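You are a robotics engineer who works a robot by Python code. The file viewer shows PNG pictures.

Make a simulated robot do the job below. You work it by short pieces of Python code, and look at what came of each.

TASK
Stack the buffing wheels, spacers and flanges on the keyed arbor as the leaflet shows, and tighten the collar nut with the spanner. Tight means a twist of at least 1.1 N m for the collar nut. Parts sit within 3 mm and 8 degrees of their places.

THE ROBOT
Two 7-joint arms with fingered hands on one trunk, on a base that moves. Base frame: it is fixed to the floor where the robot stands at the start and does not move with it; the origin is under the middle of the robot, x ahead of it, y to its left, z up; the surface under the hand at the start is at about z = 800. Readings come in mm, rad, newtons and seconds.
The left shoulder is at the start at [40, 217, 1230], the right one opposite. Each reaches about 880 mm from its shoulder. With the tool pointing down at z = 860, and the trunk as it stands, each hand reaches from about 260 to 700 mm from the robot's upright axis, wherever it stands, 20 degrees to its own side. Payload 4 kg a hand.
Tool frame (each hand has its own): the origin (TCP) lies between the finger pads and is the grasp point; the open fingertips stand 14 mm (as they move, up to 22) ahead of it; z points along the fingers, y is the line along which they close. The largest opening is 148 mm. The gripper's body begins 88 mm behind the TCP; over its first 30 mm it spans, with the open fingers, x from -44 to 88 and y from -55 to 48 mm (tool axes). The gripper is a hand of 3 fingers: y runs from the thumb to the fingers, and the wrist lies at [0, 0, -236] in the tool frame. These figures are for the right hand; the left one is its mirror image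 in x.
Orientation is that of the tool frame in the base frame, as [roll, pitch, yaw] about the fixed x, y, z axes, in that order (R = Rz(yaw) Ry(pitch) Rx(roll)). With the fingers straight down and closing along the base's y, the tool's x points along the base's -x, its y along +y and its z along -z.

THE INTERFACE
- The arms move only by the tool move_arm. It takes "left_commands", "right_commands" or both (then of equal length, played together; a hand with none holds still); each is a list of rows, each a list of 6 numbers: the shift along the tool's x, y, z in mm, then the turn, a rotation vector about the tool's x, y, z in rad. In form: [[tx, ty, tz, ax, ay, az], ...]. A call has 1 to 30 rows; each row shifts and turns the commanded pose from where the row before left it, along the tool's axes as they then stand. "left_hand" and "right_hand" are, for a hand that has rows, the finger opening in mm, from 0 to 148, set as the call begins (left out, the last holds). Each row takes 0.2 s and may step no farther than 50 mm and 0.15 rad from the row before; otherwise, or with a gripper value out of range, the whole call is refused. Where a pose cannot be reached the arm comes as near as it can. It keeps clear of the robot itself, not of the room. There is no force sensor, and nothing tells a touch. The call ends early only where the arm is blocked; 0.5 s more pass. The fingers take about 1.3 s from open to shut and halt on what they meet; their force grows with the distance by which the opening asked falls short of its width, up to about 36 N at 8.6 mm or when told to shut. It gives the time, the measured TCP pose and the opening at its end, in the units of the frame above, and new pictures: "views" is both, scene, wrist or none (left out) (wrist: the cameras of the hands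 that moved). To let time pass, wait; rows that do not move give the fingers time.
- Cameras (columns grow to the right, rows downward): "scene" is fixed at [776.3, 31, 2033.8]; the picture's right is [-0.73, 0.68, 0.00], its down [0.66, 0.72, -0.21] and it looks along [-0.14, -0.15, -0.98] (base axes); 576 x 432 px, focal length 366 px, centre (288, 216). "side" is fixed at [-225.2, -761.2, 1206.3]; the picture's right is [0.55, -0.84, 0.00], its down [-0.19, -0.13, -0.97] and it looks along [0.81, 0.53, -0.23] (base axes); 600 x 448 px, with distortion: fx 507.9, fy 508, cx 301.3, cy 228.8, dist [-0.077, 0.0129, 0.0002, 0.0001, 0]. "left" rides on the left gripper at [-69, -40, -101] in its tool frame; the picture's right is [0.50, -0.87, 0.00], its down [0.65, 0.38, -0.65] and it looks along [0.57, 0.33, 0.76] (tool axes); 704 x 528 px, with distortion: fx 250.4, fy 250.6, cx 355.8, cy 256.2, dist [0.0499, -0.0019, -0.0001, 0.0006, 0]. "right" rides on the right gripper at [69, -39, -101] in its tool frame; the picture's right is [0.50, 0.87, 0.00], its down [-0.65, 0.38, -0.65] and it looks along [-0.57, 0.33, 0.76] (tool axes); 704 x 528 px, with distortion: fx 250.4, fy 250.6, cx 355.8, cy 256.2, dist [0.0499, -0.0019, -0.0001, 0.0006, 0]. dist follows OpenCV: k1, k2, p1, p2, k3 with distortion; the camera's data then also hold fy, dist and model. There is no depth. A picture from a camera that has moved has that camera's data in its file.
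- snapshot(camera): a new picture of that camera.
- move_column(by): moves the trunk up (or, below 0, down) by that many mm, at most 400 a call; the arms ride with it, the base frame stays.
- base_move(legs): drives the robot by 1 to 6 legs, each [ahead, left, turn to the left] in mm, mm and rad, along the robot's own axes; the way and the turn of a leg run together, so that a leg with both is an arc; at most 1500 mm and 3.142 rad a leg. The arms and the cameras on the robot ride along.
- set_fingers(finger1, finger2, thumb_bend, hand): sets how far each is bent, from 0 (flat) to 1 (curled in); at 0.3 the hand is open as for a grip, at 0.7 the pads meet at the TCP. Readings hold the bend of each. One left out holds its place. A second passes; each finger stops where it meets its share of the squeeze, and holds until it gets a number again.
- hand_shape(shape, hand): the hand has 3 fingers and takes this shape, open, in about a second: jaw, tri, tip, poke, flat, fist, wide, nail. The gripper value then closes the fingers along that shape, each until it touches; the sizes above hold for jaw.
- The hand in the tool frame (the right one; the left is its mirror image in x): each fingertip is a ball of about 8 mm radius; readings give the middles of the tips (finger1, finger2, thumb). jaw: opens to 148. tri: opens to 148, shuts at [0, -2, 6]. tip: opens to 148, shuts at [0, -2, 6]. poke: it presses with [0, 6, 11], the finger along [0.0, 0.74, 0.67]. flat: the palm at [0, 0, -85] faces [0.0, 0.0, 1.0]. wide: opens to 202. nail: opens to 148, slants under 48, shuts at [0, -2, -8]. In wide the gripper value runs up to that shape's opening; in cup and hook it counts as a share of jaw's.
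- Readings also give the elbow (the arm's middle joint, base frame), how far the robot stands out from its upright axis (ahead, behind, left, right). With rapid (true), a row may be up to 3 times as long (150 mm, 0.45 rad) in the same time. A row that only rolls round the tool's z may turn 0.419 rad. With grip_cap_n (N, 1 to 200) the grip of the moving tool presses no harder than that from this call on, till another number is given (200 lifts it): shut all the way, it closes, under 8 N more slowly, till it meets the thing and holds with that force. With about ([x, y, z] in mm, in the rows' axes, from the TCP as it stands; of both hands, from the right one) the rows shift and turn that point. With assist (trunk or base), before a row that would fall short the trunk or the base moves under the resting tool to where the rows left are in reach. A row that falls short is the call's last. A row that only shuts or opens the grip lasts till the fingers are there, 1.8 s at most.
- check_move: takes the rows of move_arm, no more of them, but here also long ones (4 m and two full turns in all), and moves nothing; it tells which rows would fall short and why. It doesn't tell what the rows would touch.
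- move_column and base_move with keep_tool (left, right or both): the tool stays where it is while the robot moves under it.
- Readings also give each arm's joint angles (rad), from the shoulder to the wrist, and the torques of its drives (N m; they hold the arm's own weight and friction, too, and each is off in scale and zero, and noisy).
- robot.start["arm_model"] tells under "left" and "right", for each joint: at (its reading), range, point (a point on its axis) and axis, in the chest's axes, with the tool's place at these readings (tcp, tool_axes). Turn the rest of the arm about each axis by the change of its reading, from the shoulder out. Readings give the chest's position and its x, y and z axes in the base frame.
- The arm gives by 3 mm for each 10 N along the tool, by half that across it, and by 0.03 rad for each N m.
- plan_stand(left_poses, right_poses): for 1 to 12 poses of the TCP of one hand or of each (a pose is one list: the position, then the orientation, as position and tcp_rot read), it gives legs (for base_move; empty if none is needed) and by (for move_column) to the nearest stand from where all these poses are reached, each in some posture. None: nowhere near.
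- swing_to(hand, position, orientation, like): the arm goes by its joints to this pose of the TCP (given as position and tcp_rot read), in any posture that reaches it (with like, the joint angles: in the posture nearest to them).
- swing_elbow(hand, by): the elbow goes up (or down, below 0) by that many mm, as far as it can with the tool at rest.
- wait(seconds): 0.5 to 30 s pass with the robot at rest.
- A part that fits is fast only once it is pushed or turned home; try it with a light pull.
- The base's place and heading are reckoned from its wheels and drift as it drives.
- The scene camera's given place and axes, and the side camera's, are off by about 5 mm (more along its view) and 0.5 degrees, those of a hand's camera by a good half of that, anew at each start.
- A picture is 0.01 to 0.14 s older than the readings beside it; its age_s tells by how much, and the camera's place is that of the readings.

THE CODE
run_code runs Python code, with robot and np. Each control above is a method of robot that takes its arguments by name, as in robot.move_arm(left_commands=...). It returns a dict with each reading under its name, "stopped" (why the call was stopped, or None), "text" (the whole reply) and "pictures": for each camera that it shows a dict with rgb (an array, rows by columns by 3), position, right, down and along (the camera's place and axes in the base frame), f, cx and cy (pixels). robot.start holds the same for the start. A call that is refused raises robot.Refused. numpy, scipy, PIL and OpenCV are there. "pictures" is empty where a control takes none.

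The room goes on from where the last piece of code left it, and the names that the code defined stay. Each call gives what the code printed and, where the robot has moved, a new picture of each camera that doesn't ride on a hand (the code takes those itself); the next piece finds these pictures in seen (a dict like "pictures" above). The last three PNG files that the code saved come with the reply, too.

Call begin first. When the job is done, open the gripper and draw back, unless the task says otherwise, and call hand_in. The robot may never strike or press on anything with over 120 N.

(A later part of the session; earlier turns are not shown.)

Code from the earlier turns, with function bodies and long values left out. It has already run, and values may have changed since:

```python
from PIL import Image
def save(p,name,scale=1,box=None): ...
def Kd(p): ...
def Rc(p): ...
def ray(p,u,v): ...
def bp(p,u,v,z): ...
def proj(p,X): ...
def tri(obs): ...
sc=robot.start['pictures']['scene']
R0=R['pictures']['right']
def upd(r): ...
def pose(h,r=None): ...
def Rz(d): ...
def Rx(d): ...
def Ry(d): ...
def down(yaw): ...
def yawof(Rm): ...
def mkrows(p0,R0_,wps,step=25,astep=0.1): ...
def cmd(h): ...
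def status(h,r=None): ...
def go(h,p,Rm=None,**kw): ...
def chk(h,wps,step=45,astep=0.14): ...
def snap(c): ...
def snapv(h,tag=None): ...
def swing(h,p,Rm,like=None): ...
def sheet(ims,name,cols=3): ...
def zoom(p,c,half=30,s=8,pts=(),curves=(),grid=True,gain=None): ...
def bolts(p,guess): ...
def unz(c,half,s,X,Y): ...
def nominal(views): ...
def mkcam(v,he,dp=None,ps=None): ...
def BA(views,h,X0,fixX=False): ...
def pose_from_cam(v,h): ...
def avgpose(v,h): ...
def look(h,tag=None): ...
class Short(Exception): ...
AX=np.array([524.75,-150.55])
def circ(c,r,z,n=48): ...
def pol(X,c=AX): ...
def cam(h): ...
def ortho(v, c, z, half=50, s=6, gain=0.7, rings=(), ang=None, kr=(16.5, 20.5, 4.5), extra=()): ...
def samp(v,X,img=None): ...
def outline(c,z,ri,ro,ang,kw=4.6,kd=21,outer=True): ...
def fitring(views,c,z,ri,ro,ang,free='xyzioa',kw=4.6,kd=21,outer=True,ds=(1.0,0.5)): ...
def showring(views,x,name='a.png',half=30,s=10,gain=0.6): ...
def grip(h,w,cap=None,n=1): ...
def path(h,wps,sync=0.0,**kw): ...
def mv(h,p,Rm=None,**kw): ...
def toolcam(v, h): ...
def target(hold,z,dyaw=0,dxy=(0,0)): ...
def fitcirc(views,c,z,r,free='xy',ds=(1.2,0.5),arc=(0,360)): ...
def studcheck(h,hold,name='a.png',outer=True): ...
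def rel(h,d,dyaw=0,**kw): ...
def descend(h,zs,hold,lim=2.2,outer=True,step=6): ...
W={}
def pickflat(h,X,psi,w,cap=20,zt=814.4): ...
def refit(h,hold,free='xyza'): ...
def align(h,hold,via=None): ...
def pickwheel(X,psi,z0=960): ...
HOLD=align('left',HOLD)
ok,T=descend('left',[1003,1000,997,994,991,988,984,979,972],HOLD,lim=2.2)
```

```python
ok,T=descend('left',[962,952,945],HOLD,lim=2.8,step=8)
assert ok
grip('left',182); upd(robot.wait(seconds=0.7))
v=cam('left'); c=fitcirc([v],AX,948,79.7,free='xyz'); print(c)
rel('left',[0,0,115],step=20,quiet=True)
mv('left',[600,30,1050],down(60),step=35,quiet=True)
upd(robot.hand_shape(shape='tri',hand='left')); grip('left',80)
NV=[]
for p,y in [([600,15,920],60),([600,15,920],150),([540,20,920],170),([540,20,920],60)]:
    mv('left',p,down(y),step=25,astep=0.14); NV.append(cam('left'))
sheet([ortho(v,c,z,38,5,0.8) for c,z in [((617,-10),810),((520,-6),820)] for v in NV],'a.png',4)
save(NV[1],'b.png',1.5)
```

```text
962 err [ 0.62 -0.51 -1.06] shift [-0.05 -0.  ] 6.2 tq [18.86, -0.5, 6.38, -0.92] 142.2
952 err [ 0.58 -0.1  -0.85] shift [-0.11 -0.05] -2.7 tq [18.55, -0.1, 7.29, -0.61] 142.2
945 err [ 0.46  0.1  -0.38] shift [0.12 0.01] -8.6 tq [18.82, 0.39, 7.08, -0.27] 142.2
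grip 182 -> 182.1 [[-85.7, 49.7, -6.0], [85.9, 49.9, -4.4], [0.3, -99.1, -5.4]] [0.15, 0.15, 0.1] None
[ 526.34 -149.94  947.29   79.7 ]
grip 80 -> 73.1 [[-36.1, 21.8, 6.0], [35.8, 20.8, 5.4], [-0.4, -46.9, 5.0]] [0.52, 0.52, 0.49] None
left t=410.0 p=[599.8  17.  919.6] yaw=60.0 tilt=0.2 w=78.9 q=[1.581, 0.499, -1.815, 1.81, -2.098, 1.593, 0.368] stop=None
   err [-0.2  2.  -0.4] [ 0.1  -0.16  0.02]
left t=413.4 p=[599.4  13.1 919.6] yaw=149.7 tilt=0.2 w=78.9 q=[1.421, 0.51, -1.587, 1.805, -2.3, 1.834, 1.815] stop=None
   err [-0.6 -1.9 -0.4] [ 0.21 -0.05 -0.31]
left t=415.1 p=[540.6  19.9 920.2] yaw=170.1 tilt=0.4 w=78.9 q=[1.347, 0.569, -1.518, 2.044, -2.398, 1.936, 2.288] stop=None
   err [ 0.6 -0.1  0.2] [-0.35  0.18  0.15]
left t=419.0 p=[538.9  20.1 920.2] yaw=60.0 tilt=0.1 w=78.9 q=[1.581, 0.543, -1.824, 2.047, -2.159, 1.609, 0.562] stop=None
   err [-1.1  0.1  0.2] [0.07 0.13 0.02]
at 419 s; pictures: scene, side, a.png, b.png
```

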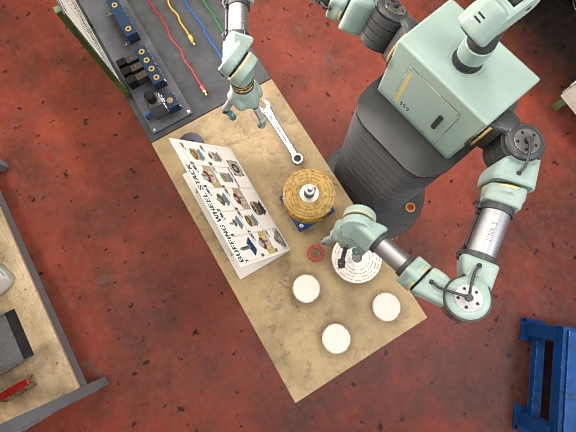

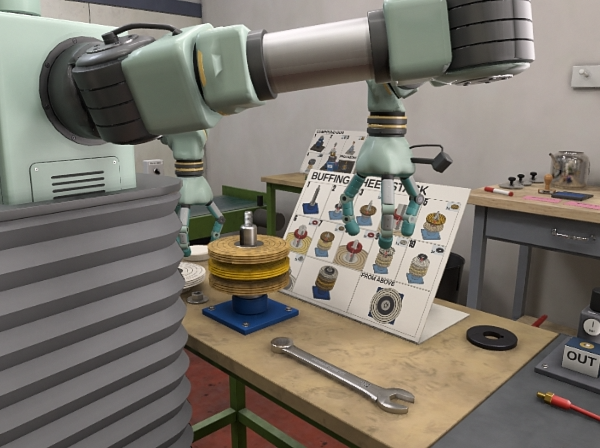

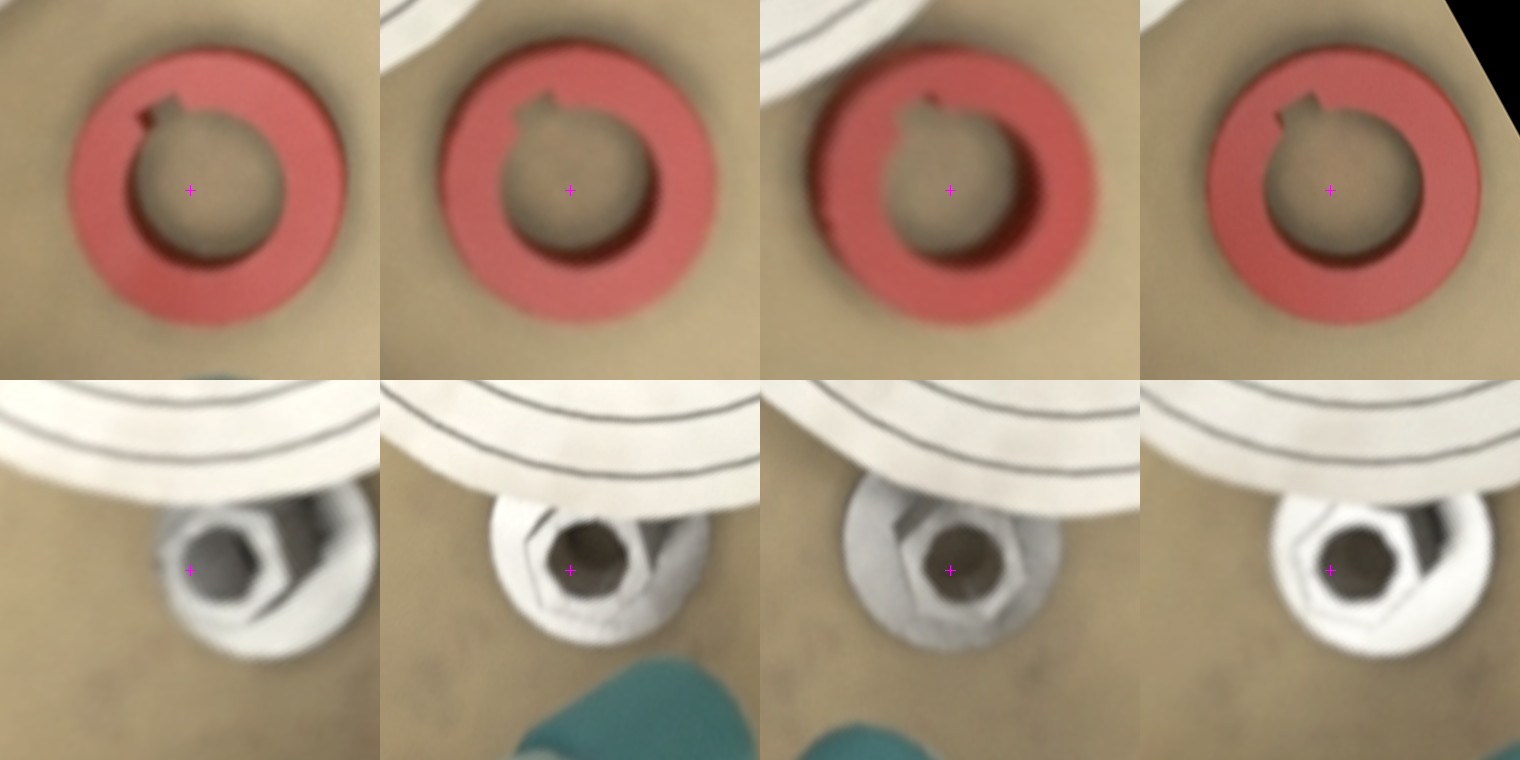

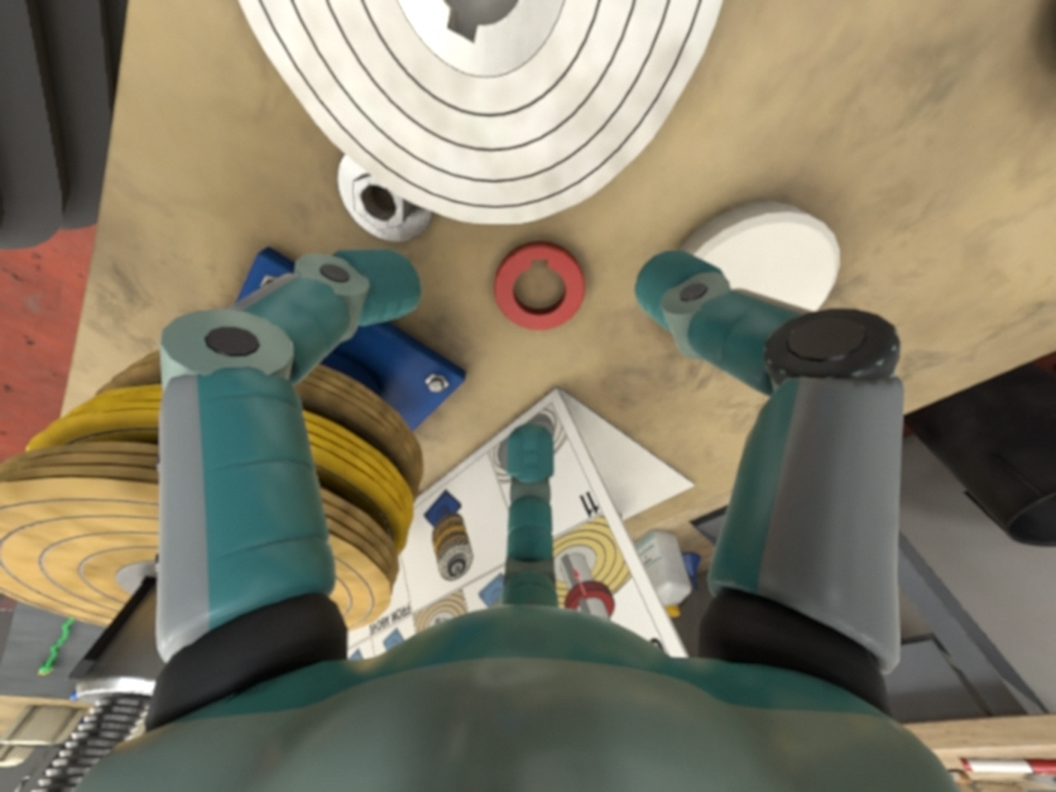

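```python
S3=fitring(NV,(619.7,-9),810.3,16.4,27.9,120,free='xya',kd=20.3); print(S3)
HOLD=pickflat('left',S3,39,72)
```

```text
[619.59  -9.69 810.3   16.4   27.9  119.95   4.6   20.3 ]
grip 72 -> 70.0 [[-37.6, 21.8, 6.1], [37.2, 21.9, 6.1], [-0.2, -43.9, 5.6]] [0.51, 0.51, 0.51] None
offset [-0.32  0.37] key 121.18488103361885 [620.73 -10.87 834.94]
left t=425.1 p=[619.   -9.4 814.4] yaw=38.8 tilt=0.1 w=70.7 q=[1.415, 0.363, -1.909, 1.56, -2.122, 1.389, 0.016] stop=None
   err [-0.51 -0.23  1.5 ] [ 0.02 -0.07 -0.15]
grip 0 -> 47.4 [[-32.6, 19.3, 6.1], [30.9, 18.2, 6.1], [0.3, -28.5, 6.6]] [0.54, 0.55, 0.59] None
hold [ 0.01  6.2  -5.98 16.4  27.9  80.94  4.6  20.3 ] 48.2
at 429 s; pictures: scene, side, a.png
```

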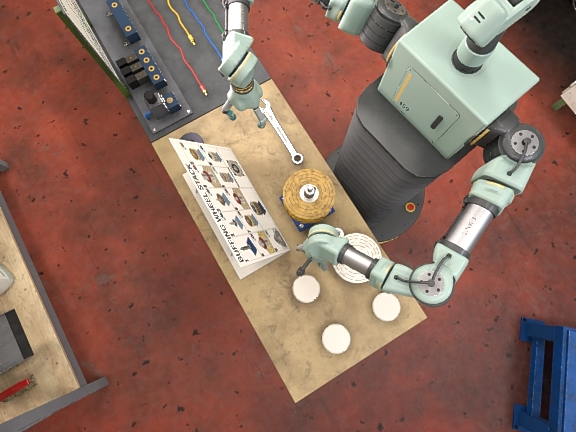

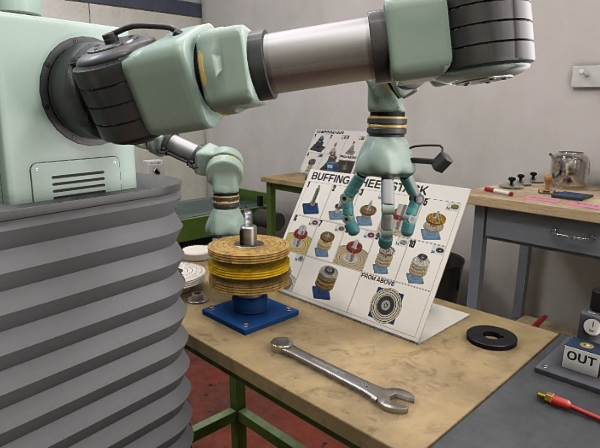

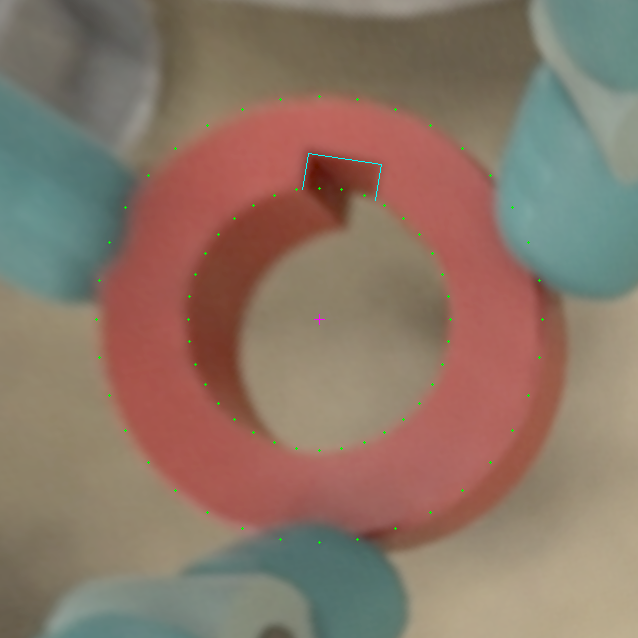

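```python
HOLD=align('left',HOLD)
ok,T=descend('left',[1008,1005,1002,999,996,993,990,986,980],HOLD,lim=2.2)
showring([T],HOLD,'b.png',half=45,s=8)
```

```text
hold [-0.67  6.77 -6.78 16.4  27.9  80.1   4.6  20.3 ] 47.8
pose [ 531.84 -151.18 1021.02] 87.7 hold [-0.6   6.84 -6.78 80.53] stud [ 0.74  6.95 -7.22] move by [-0.06  1.35] keyway 168.2
pose [ 531.98 -150.89 1019.93] 87.3 hold [-0.59  6.88 -6.78 80.5 ] stud [-0.43  6.29 -6.13] move by [0.59 0.14] keyway 167.8
pose [ 532.38 -149.56 1019.97] 87.2 hold [-0.7   6.82 -6.78 80.98] stud [-1.23  7.12 -6.17] move by [-0.33 -0.52] keyway 168.2
1008 err [ 0.45 -0.99 -1.15] shift [ 0.27 -0.1 ] 1.0 tq [18.12, -0.26, 6.87, -0.59] 48.2
1005 err [0.44 0.   0.09] shift [ 0.2  -0.23] 0.4 tq [18.37, 0.47, 6.65, -2.21] 48.1
1002 err [ 0.88 -0.85  0.08] shift [ 0.13 -0.23] 0.2 tq [18.66, 0.9, 6.94, -0.77] 48.1
999 err [ 0.53 -0.46  0.48] shift [ 0.09 -0.16] 0.1 tq [18.19, 1.16, 6.25, -1.3] 48.1
996 err [-0.41 -1.55 -0.13] shift [-0.1  -0.01] 0.1 tq [17.37, 0.78, 4.75, -2.52] 48.1
993 err [ 0.08 -1.29  0.49] shift [-0.57  0.38] -1.1 tq [19.22, 1.62, 5.02, -1.77] 48.1
990 err [ 0.03 -1.31  1.06] shift [ 0.03 -0.04] -0.4 tq [18.82, 1.38, 5.44, -1.76] 48.3
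986 err [-0.43 -1.83  0.7 ] shift [ 0.43 -0.01] 0.8 tq [18.19, 1.56, 5.52, -1.8] 48.3
980 err [ 0.28 -2.27  0.87] shift [0.35 0.07] 1.4 tq [18.52, 2.79, 4.84, -2.56] 48.3
at 446 s; pictures: scene, side, a.png, b.png
```

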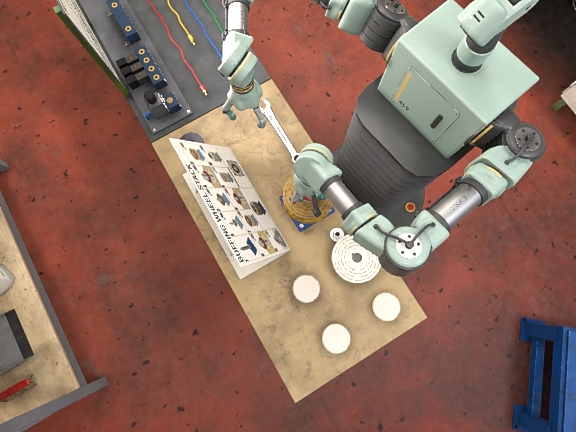

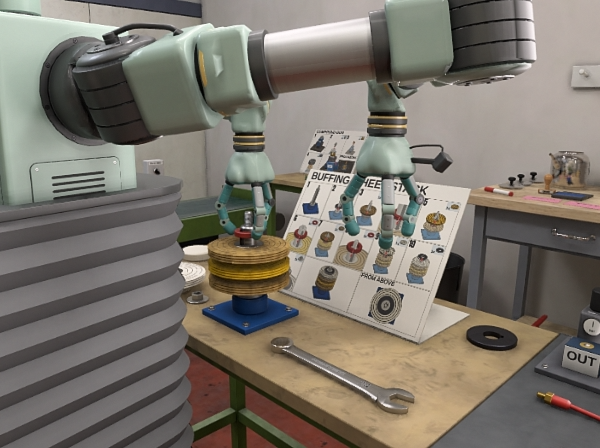

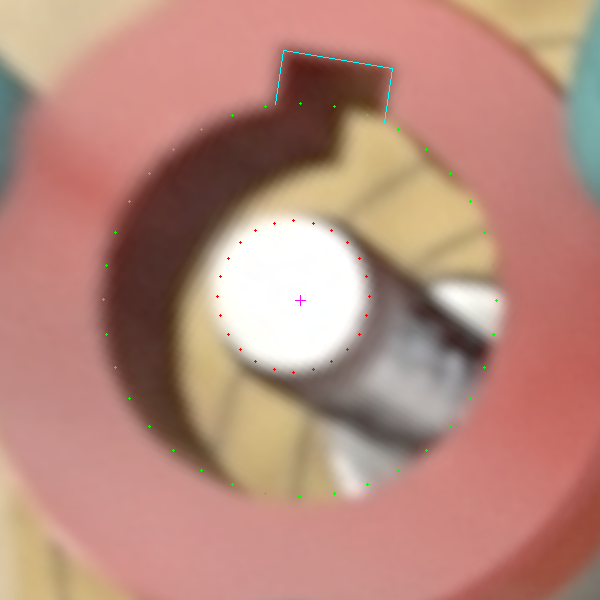

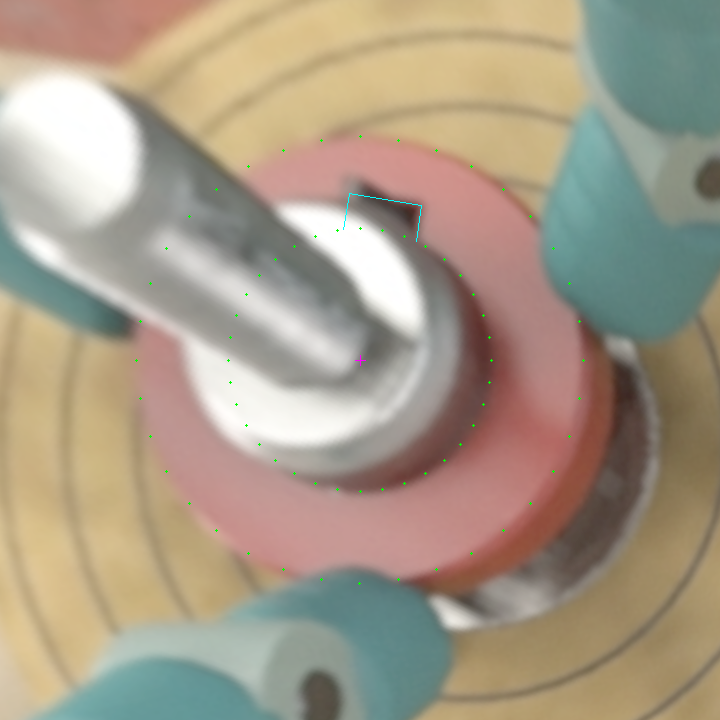

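```python
ok,T=descend('left',[973,966.5],HOLD,lim=2.8,step=8)
assert ok
grip('left',80); upd(robot.wait(seconds=0.7))
v=cam('left'); save(v,'b.png',1.2); c=fitcirc([v],AX,960,27.9,free='z',arc=(-40,160)); print(c)
rel('left',[0,0,90],step=20,quiet=True)
mv('left',[537,92,1040],down(52),step=35,quiet=True)
upd(robot.hand_shape(shape='wide',hand='left')); grip('left',183)
HOLD=pickwheel(W['white'],52)
```

```text
973 err [-0.91 -1.86  0.9 ] shift [0.45 0.07] 1.1 tq [18.57, 3.16, 5.22, -2.49] 48.3
966.5 err [-0.34 -2.12 -0.48] shift [ 0.75 -0.28] 4.1 tq [18.94, 1.84, 5.45, -1.31] 48.3
grip 80 -> 79.8 [[-42.0, 23.9, 6.0], [43.1, 24.7, 6.5], [-0.2, -46.7, 5.7]] [0.48, 0.48, 0.49] None
[ 524.75 -150.55  955.37   27.9 ]
left t=453.7 p=[ 534.2   96.2 1039.1] yaw=52.0 tilt=0.3 w=79.4 q=[1.885, 0.768, -1.808, 2.15, -1.929, 1.728, 0.199] stop=None
   err [-2.8  4.2 -0.9] [ 0.25 -0.24  0.  ]
Traceback (most recent call last):
  File "code22", line 17, in mv
    kw.setdefault('sync',0.4); return go(h,p,Rm,**kw)
                                      ~~^^^^^^^^^^^^^
  File "code3", line 51, in go
    def go(h,p,Rm=None,**kw): return path(h,[(p,Rm)],**kw)
                                     ~~~~^^^^^^^^^^^^^^^^^
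  File "code22", line 7, in path
    with contextlib.redirect_stdout(buf): r=_path(h,wps,**kw)
                                            ~~~~~^^^^^^^^^^^^
  File "code15", line 17, in path
    status(h); print('   err',e,ea); CMD.pop(h,None); ST['lastcmd']=(p,Rm); raise Short(str(r['stopped']))
                                                                            ^^^^^^^^^^^^^^^^^^^^^^^^^^^^^^
Short: None
at 454 s; pictures: scene, side, b.png
```

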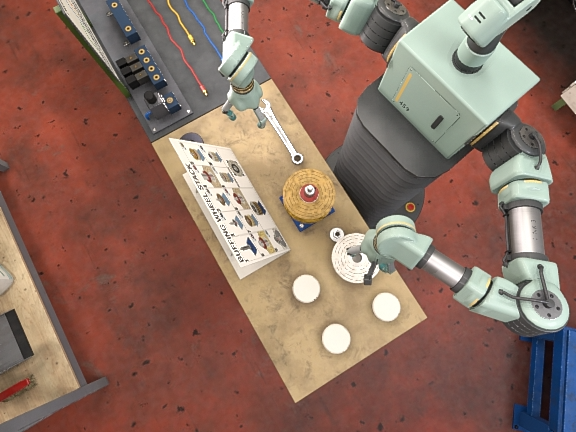

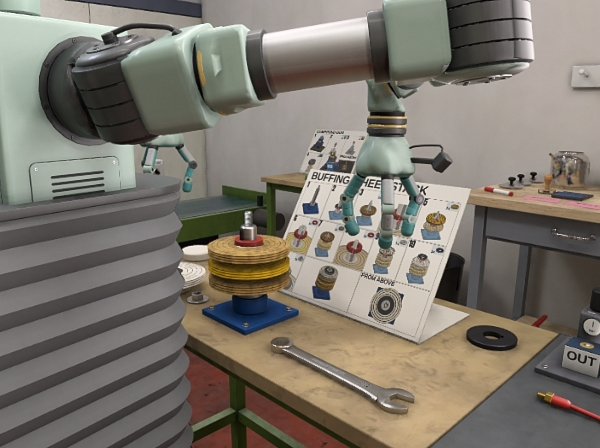

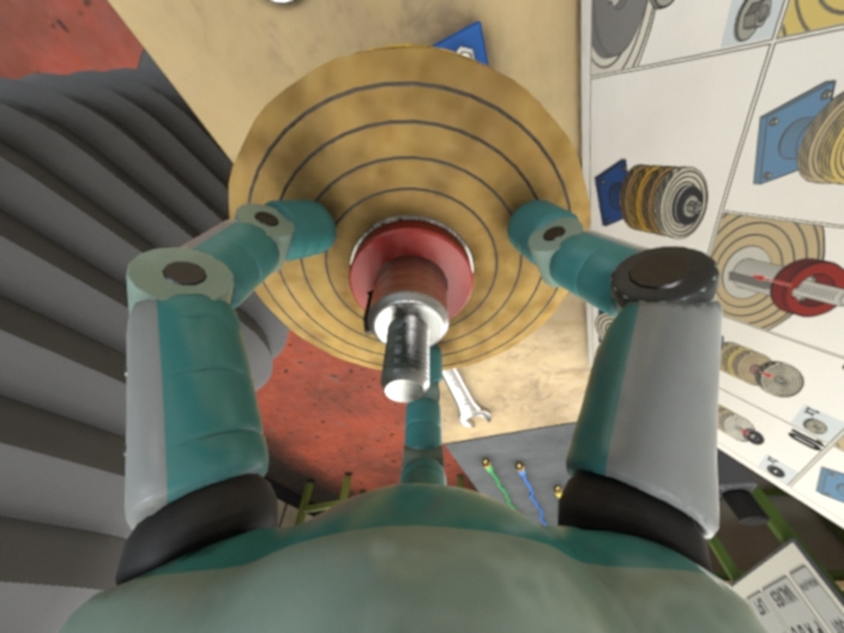

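```python
upd(robot.hand_shape(shape='wide',hand='left')); grip('left',183)
HOLD=pickwheel(W['white'],52)
```

```text
grip 183 -> 182.3 [[-86.0, 49.5, -4.9], [86.6, 48.2, -4.8], [-0.9, -99.1, -6.4]] [0.15, 0.15, 0.1] None
offset [-2.42  2.81] key -82.6517347534666 [539.33  89.32 880.52] 182.3
left t=461.3 p=[536.3  92.4 836. ] yaw=51.9 tilt=0.1 w=182.3 q=[1.443, 0.709, -1.943, 2.026, -2.286, 1.435, 0.365] stop=None
   err [ 1.34 -1.31 -0.5 ] [ 0.04 -0.08 -0.14]
grip 0 -> 161.1 [[-73.7, 42.9, 2.5], [74.0, 42.7, 3.1], [-0.4, -85.6, 2.9]] [0.28, 0.27, 0.24] None
left t=465.0 p=[538.1  92.3 871.7] yaw=51.9 tilt=0.1 w=149.0 q=[1.515, 0.724, -1.918, 2.073, -2.236, 1.491, 0.346] stop=None
   err [ 3.14 -1.41  0.2 ] [-0.01  0.04 -0.08]
hold [  -0.2    -0.76    7.47   16.1    29.2  -134.67    4.6    20.3 ] 149.0
[-0.1  -0.78  5.36 79.7 ]
at 466 s; pictures: scene, side, a.png
```

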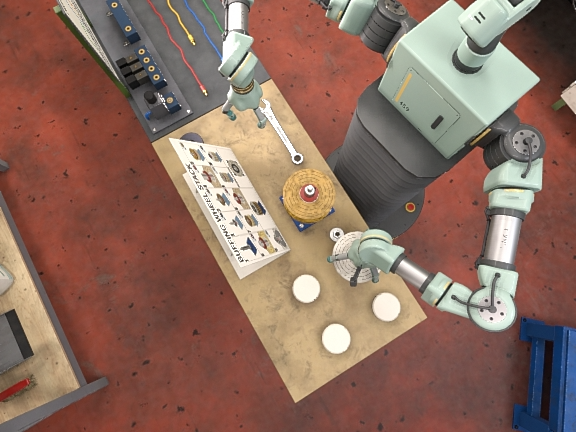

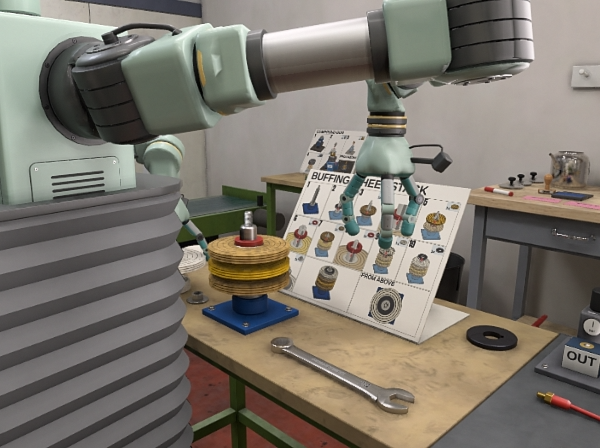

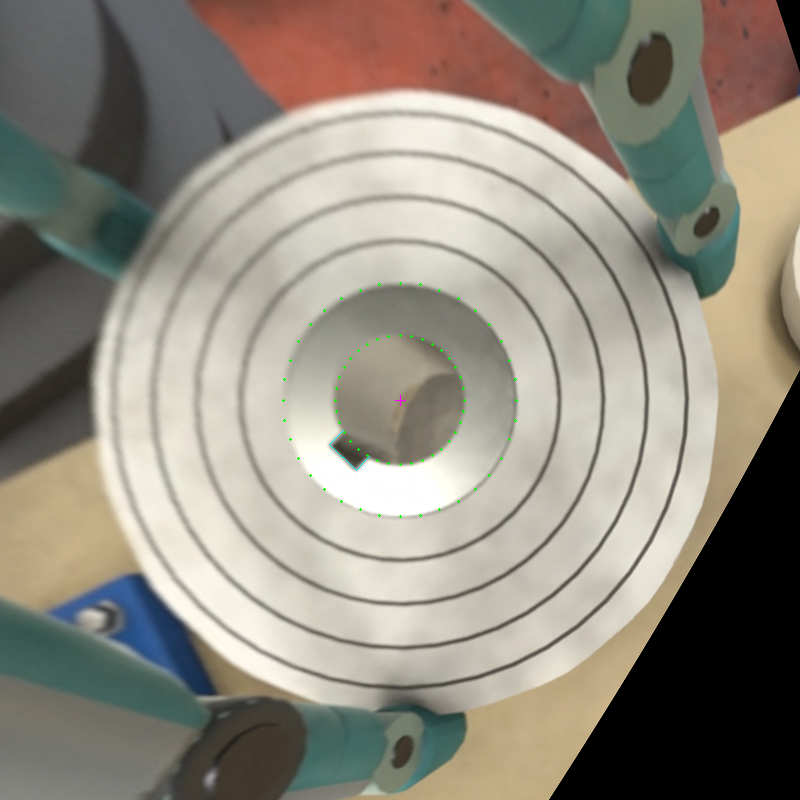

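```python
HOLD=align('left',HOLD)
ok,T=descend('left',[1002,999,996,993,990,986,981,977,974],HOLD,lim=2.2)
showring([T],HOLD,'b.png',half=45,s=8,gain=1)
```

```text
hold [  -0.15   -1.05    7.48   16.1    29.2  -134.53    4.6    20.3 ] 143.0
pose [ 525.6  -151.77 1006.14] -57.6 hold [   0.     -0.66    7.48 -134.36] stud [-1.05 -0.3   7.66] move by [-0.26  1.08] keyway -192.0
pose [ 526.48 -148.57 1007.42] -57.7 hold [  -0.19   -0.4     7.48 -134.01] stud [ 0.87 -2.57  6.38] move by [-1.26 -2.05] keyway -191.7
pose [ 526.02 -151.68 1007.63] -58.2 hold [  -0.12   -0.39    7.48 -134.13] stud [-0.77  0.31  6.17] move by [0.25 0.92] keyway -192.3
1002 err [ 0.57 -0.51 -0.36] shift [0.01 0.03] -0.0 tq [19.05, 1.43, 6.86, -2.04] 147.4
999 err [ 1.19 -0.54  0.03] shift [-0.03  0.11] 0.1 tq [18.23, 1.07, 6.83, -2.05] 147.4
996 err [ 1.25 -0.36 -0.65] shift [0.01 0.13] 0.1 tq [18.53, 0.38, 7.68, -2.64] 147.4
993 err [ 0.13  0.45 -0.59] shift [0.06 0.11] -0.1 tq [18.58, 2.0, 6.56, -2.27] 147.4
990 err [ 0.18  0.44 -0.76] shift [0.13 0.13] -0.0 tq [18.06, 1.17, 6.72, -1.97] 147.4
986 err [ 0.11  0.63 -0.53] shift [0.16 0.2 ] -0.2 tq [17.8, 2.2, 6.49, -1.76] 147.4
981 err [-0.28 -0.73 -0.53] shift [0.18 0.18] -0.2 tq [18.79, 1.05, 6.37, -1.87] 147.4
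977 err [-0.18 -0.12 -0.47] shift [0.28 0.28] -0.3 tq [18.52, 1.27, 6.29, -1.32] 147.4
974 err [ 0.01  0.18 -2.06] shift [0.18 0.29] 0.2 tq [19.33, 1.16, 7.01, -1.95] 147.4
at 486 s; pictures: scene, side, a.png, b.png
```

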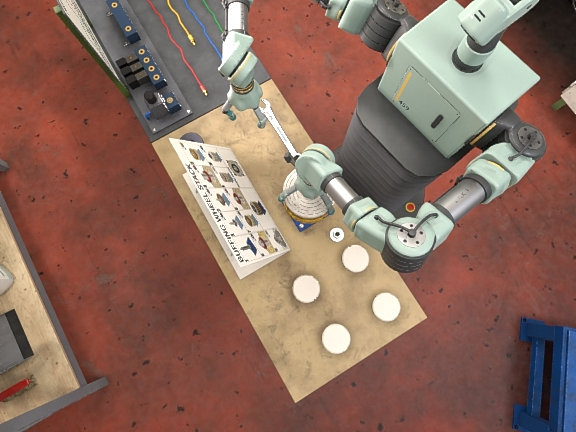

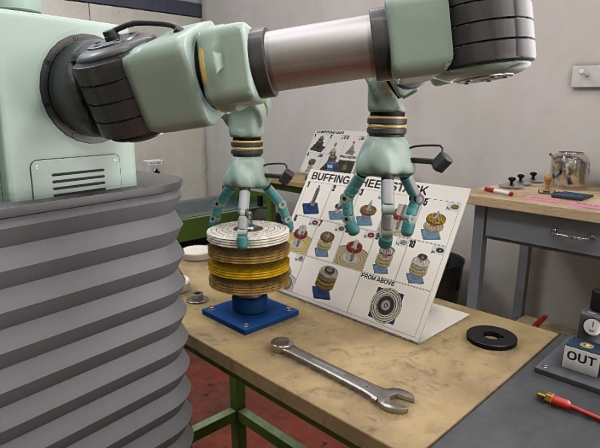

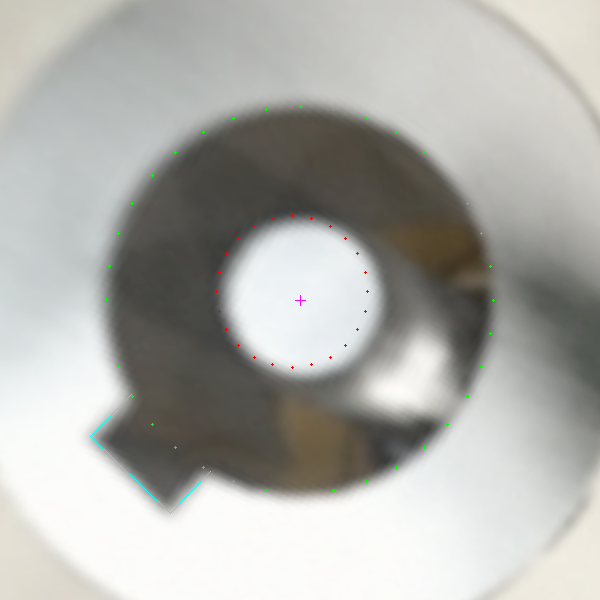

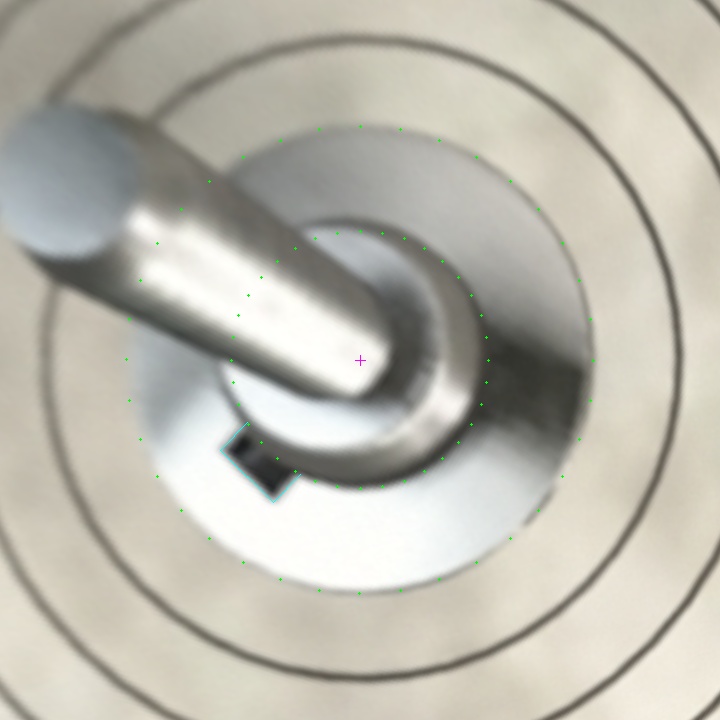

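```python
rel('left',[0,0,-1],quiet=True)
grip('left',182); upd(robot.wait(seconds=0.7))
v=cam('left'); c=fitcirc([v],AX,978,79.7,free='xyz'); print(c, fitcirc([v],AX,980,29.2,free='xyz'))
rel('left',[0,0,90],step=20,quiet=True)
mv('left',[540,120,1040],down(0),step=35,quiet=True)
mv('right',[560,-600,960],down(60),step=30)
grip('right',104)
mv('right',[640,-615,930],down(60),step=20); F2a=cam('right')
mv('right',[640,-615,930],down(-5),step=20); F2b=cam('right')
sheet([Image.fromarray(v['rgb']) for v in (F2a,F2b)],'a.png',2)
sheet([ortho(v,(665,-603),810.3,60,5,0.6) for v in (F2a,F2b)],'b.png',2)
```

```text
grip 182 -> 182.0 [[-85.1, 50.6, -5.9], [85.9, 50.3, -6.4], [0.0, -98.3, -5.5]] [0.15, 0.15, 0.09] None
[ 523.97 -151.52  977.1    79.7 ] [ 524.49 -151.24  979.16   29.2 ]
right t=496.0 p=[ 558.6 -599.4  959.1] yaw=59.9 tilt=0.1 w=79.6 q=[1.815, 1.211, -2.026, 1.513, -1.951, 1.609, 0.267] stop=None
   err [-1.4  0.6 -0.9] [-0.07 -0.   -0.09]
grip 104 -> 99.4 [[51.0, 29.4, 6.0], [-51.5, 30.3, 6.6], [0.5, -60.0, 5.2]] [0.42, 0.42, 0.43] None
right t=502.8 p=[ 641.  -615.4  929.9] yaw=59.9 tilt=0.1 w=99.5 q=[1.648, 0.955, -1.974, 1.033, -1.805, 1.546, 0.059] stop=None
   err [ 1.  -0.4 -0.1] [ 0.05  0.08 -0.09]
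right t=506.3 p=[ 641.8 -615.   929.1] yaw=-5.1 tilt=0.1 w=99.5 q=[1.602, 0.958, -1.906, 1.028, -1.854, 1.56, 1.194] stop=None
   err [ 1.8  0.  -0.9] [-0.1  -0.05 -0.08]
at 507 s; pictures: scene, side, a.png, b.png
```

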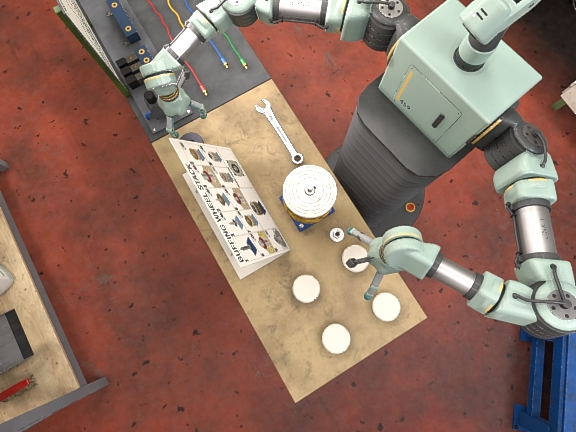

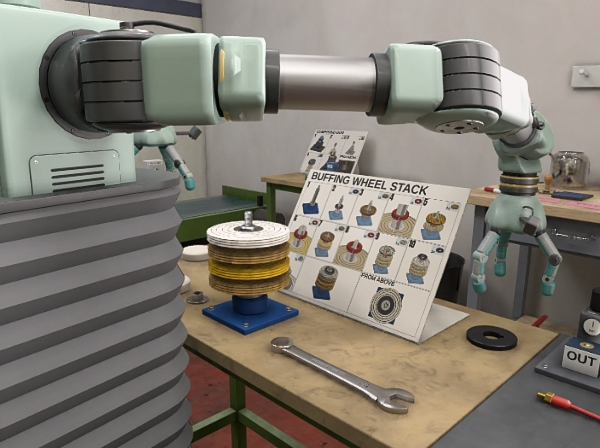

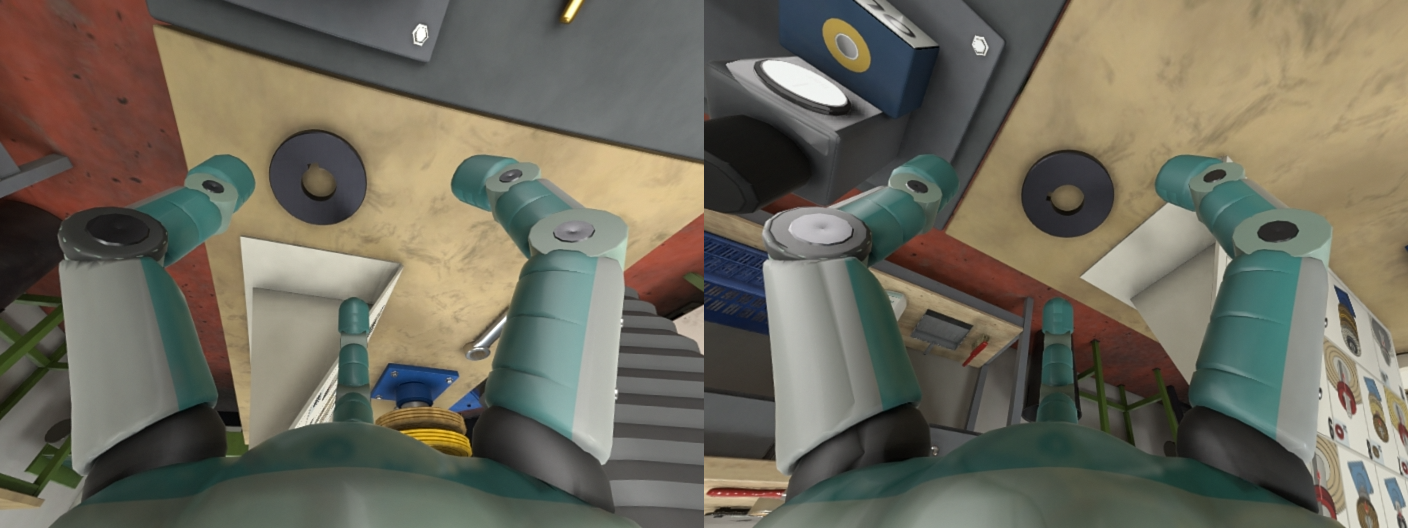

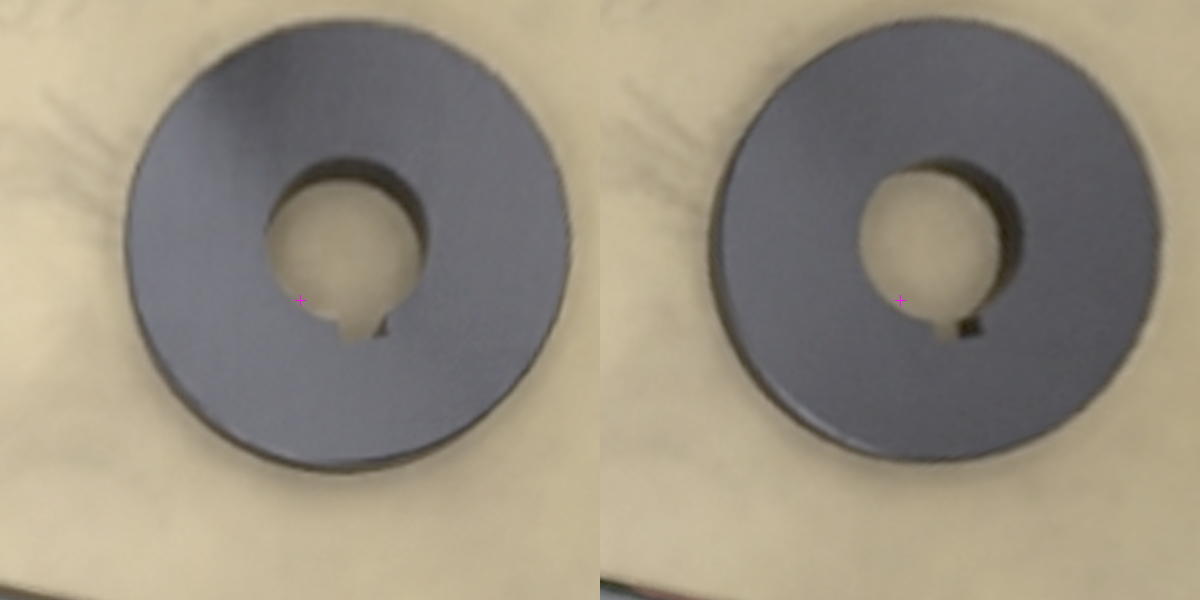

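```python
F2=fitring([F2a,F2b],(674,-591),810.3,16.45,45,-80,free='xya',kd=20.3); print(F2)
print('foot',bp(F2a,241,237,801),bp(F2a,402,263,801),'board corner',bp(F2a,429,62,810),bp(F2a,208,2,810))
print('knob',tri([(sc,151,97),(R0,100/1.5,232/1.5)]),'block',tri([(sc,172,101),(R0,172/1.5,163/1.5)]))
HOLD=pickflat('right',F2,-5,104)
```

```text
[ 673.98 -591.11  810.3    16.45   45.    -79.17    4.6    20.3 ]
foot [ 769.18 -523.47  801.  ] [ 582.1  -483.84  801.  ] board corner [ 589.41 -678.75  810.  ] [ 728.99 -705.27  810.  ]
knob (array([ 673.14, -759.73,  916.72]), [array([-0.5, -0.7]), array([2.7, 0.5])]) block (array([ 618.11, -759.5 ,  817.66]), [array([0.4, 0.4]), array([-1.6, -0.4])])
grip 104 -> 99.5 [[51.0, 29.4, 6.0], [-51.5, 30.3, 6.6], [0.5, -60.0, 5.2]] [0.42, 0.42, 0.43] None
offset [0.35 0.53] key -78.76748879035574 [ 674.54 -591.37  836.09]
right t=512.3 p=[ 675.7 -591.4  815. ] yaw=-5.0 tilt=0.1 w=99.3 q=[1.316, 0.717, -1.812, 0.637, -1.742, 1.381, 1.114] stop=None
   err [ 1.28 -0.82  2.1 ] [ 0.06 -0.04  0.02]
grip 0 -> 82.7 [[42.4, 24.7, 6.0], [-42.3, 23.6, 6.9], [0.4, -50.4, 6.2]] [0.48, 0.48, 0.48] None
hold [  0.59   0.56  -6.54  16.45  45.   -75.17   4.6   20.3 ] 82.6
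at 517 s; pictures: scene, side, a.png
```

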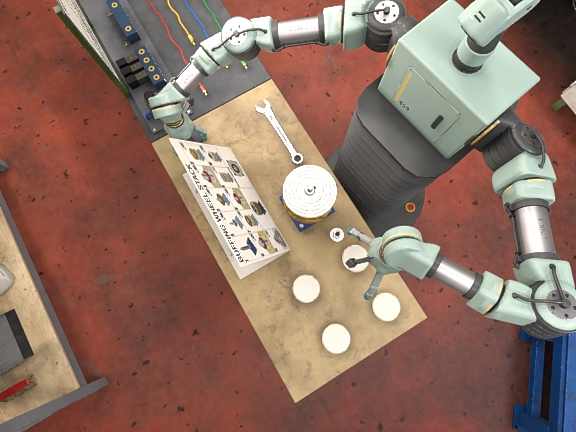

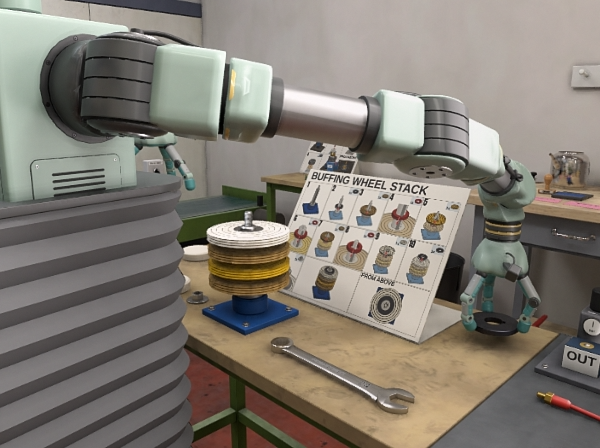

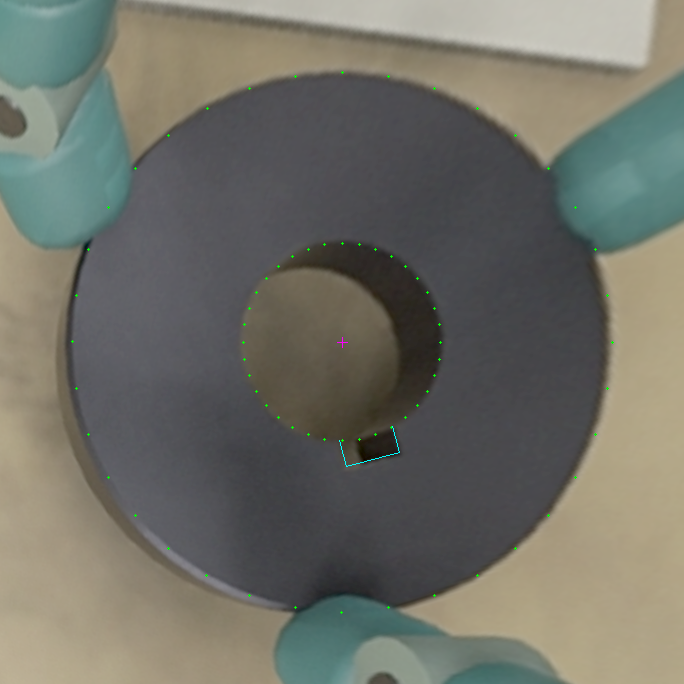

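```python
mv('right',[560,-570,845],down(-5),step=15,quiet=True)
mv('right',[490,-450,845],down(-5),step=15,quiet=True)
path('right',[([490,-450,845],down(115)),([490,-450,845],down(200))],astep=0.12,sync=0.4)
HOLD=refit('right',HOLD)
assert HOLD[2]>-7.8
mv('right',[490,-420,1055],down(225),step=20,quiet=True)
HOLD=align('right',HOLD)
```

```text
right t=529.4 p=[ 490.5 -450.8  846.2] yaw=-160.0 tilt=0.1 w=81.9 q=[1.688, 1.14, -2.185, 2.037, -2.133, 1.288, -1.396] stop=None
   err [ 0.5 -0.8  1.2] [ 0.11 -0.02 -0.  ]
hold [ -0.87   0.54  -5.07  16.45  45.   -74.46   4.6   20.3 ] 81.9
hold [ -0.97   0.52  -5.57  16.45  45.   -75.1    4.6   20.3 ] 81.9
pose [ 521.84 -151.12 1018.67] -117.1 hold [ -0.91   0.54  -5.57 -73.92] stud [-1.31  2.38 -4.87] move by [ 1.82 -0.49] keyway -191.1
pose [ 523.97 -150.72 1019.26] -118.0 hold [ -0.79   0.55  -5.57 -74.9 ] stud [ 1.27  2.63 -5.46] move by [ 0.87 -2.79] keyway -192.9
pose [ 524.37 -153.6  1019.75] -117.5 hold [ -0.82   0.52  -5.57 -74.58] stud [-2.01 -0.35 -5.95] move by [-0.22  1.46] keyway -192.0
at 543 s; pictures: scene, side, a.png
```

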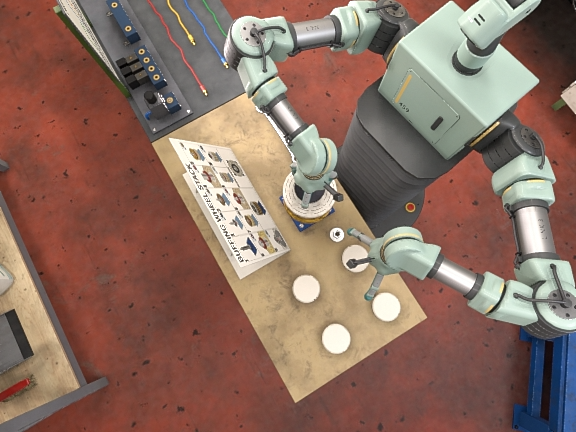

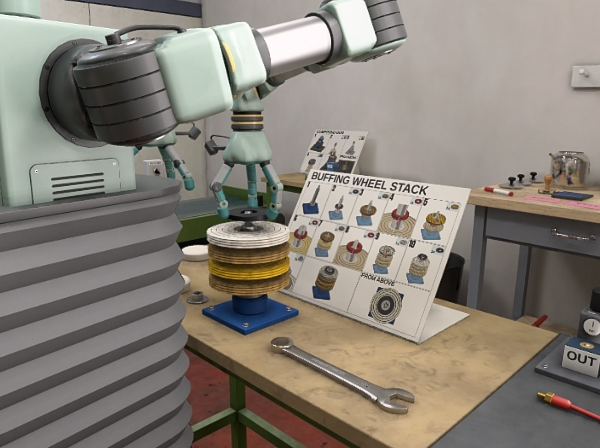

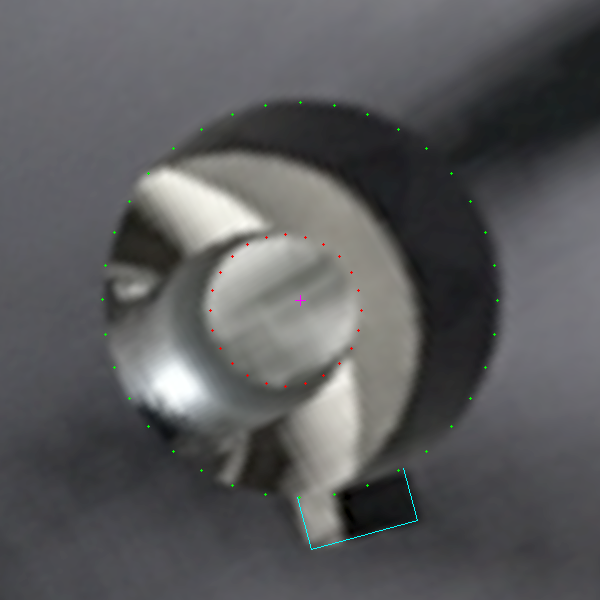

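```python
d,x=studcheck('right',HOLD)
if np.linalg.norm(d)<1.5:
    rel('right',[0.6*d[0],0.6*d[1],0],quiet=True)
    ok,T=descend('right',[1008,1004,1001,998,996,994.5],HOLD,lim=2.2)
    showring([T],HOLD,'b.png',half=55,s=7)
```

```text
pose [ 525.05 -151.81 1017.89] -117.4 hold [ -0.83   0.55  -5.57 -74.54] stud [-1.55 -0.67 -4.09] move by [-0.75  1.2 ] keyway -191.9
1008 err [-1.57  0.57 -0.72] shift [-0.06 -0.07] 0.4 tq [19.91, 1.11, 6.88, -1.34] 82.0
1004 err [-2.39  1.28  0.39] shift [-0.09 -0.1 ] 0.8 tq [19.68, 1.73, 5.98, -0.94] 82.0
1001 err [-2.24  0.86 -0.91] shift [-0.05 -0.1 ] 0.5 tq [19.85, 0.61, 6.69, -0.7] 82.0
998 err [-0.76  1.81 -0.26] shift [-0.11 -0.04] 0.5 tq [19.91, 0.66, 6.24, -1.08] 82.0
996 err [-1.02  1.31  0.3 ] shift [-0.08 -0.04] 0.2 tq [20.14, 1.76, 6.77, -0.99] 82.0
994.5 err [-1.48  1.58  1.18] shift [-0.02 -0.03] 0.6 tq [19.08, 0.75, 6.05, -0.84] 81.9
at 548 s; pictures: scene, side, a.png, b.png
```

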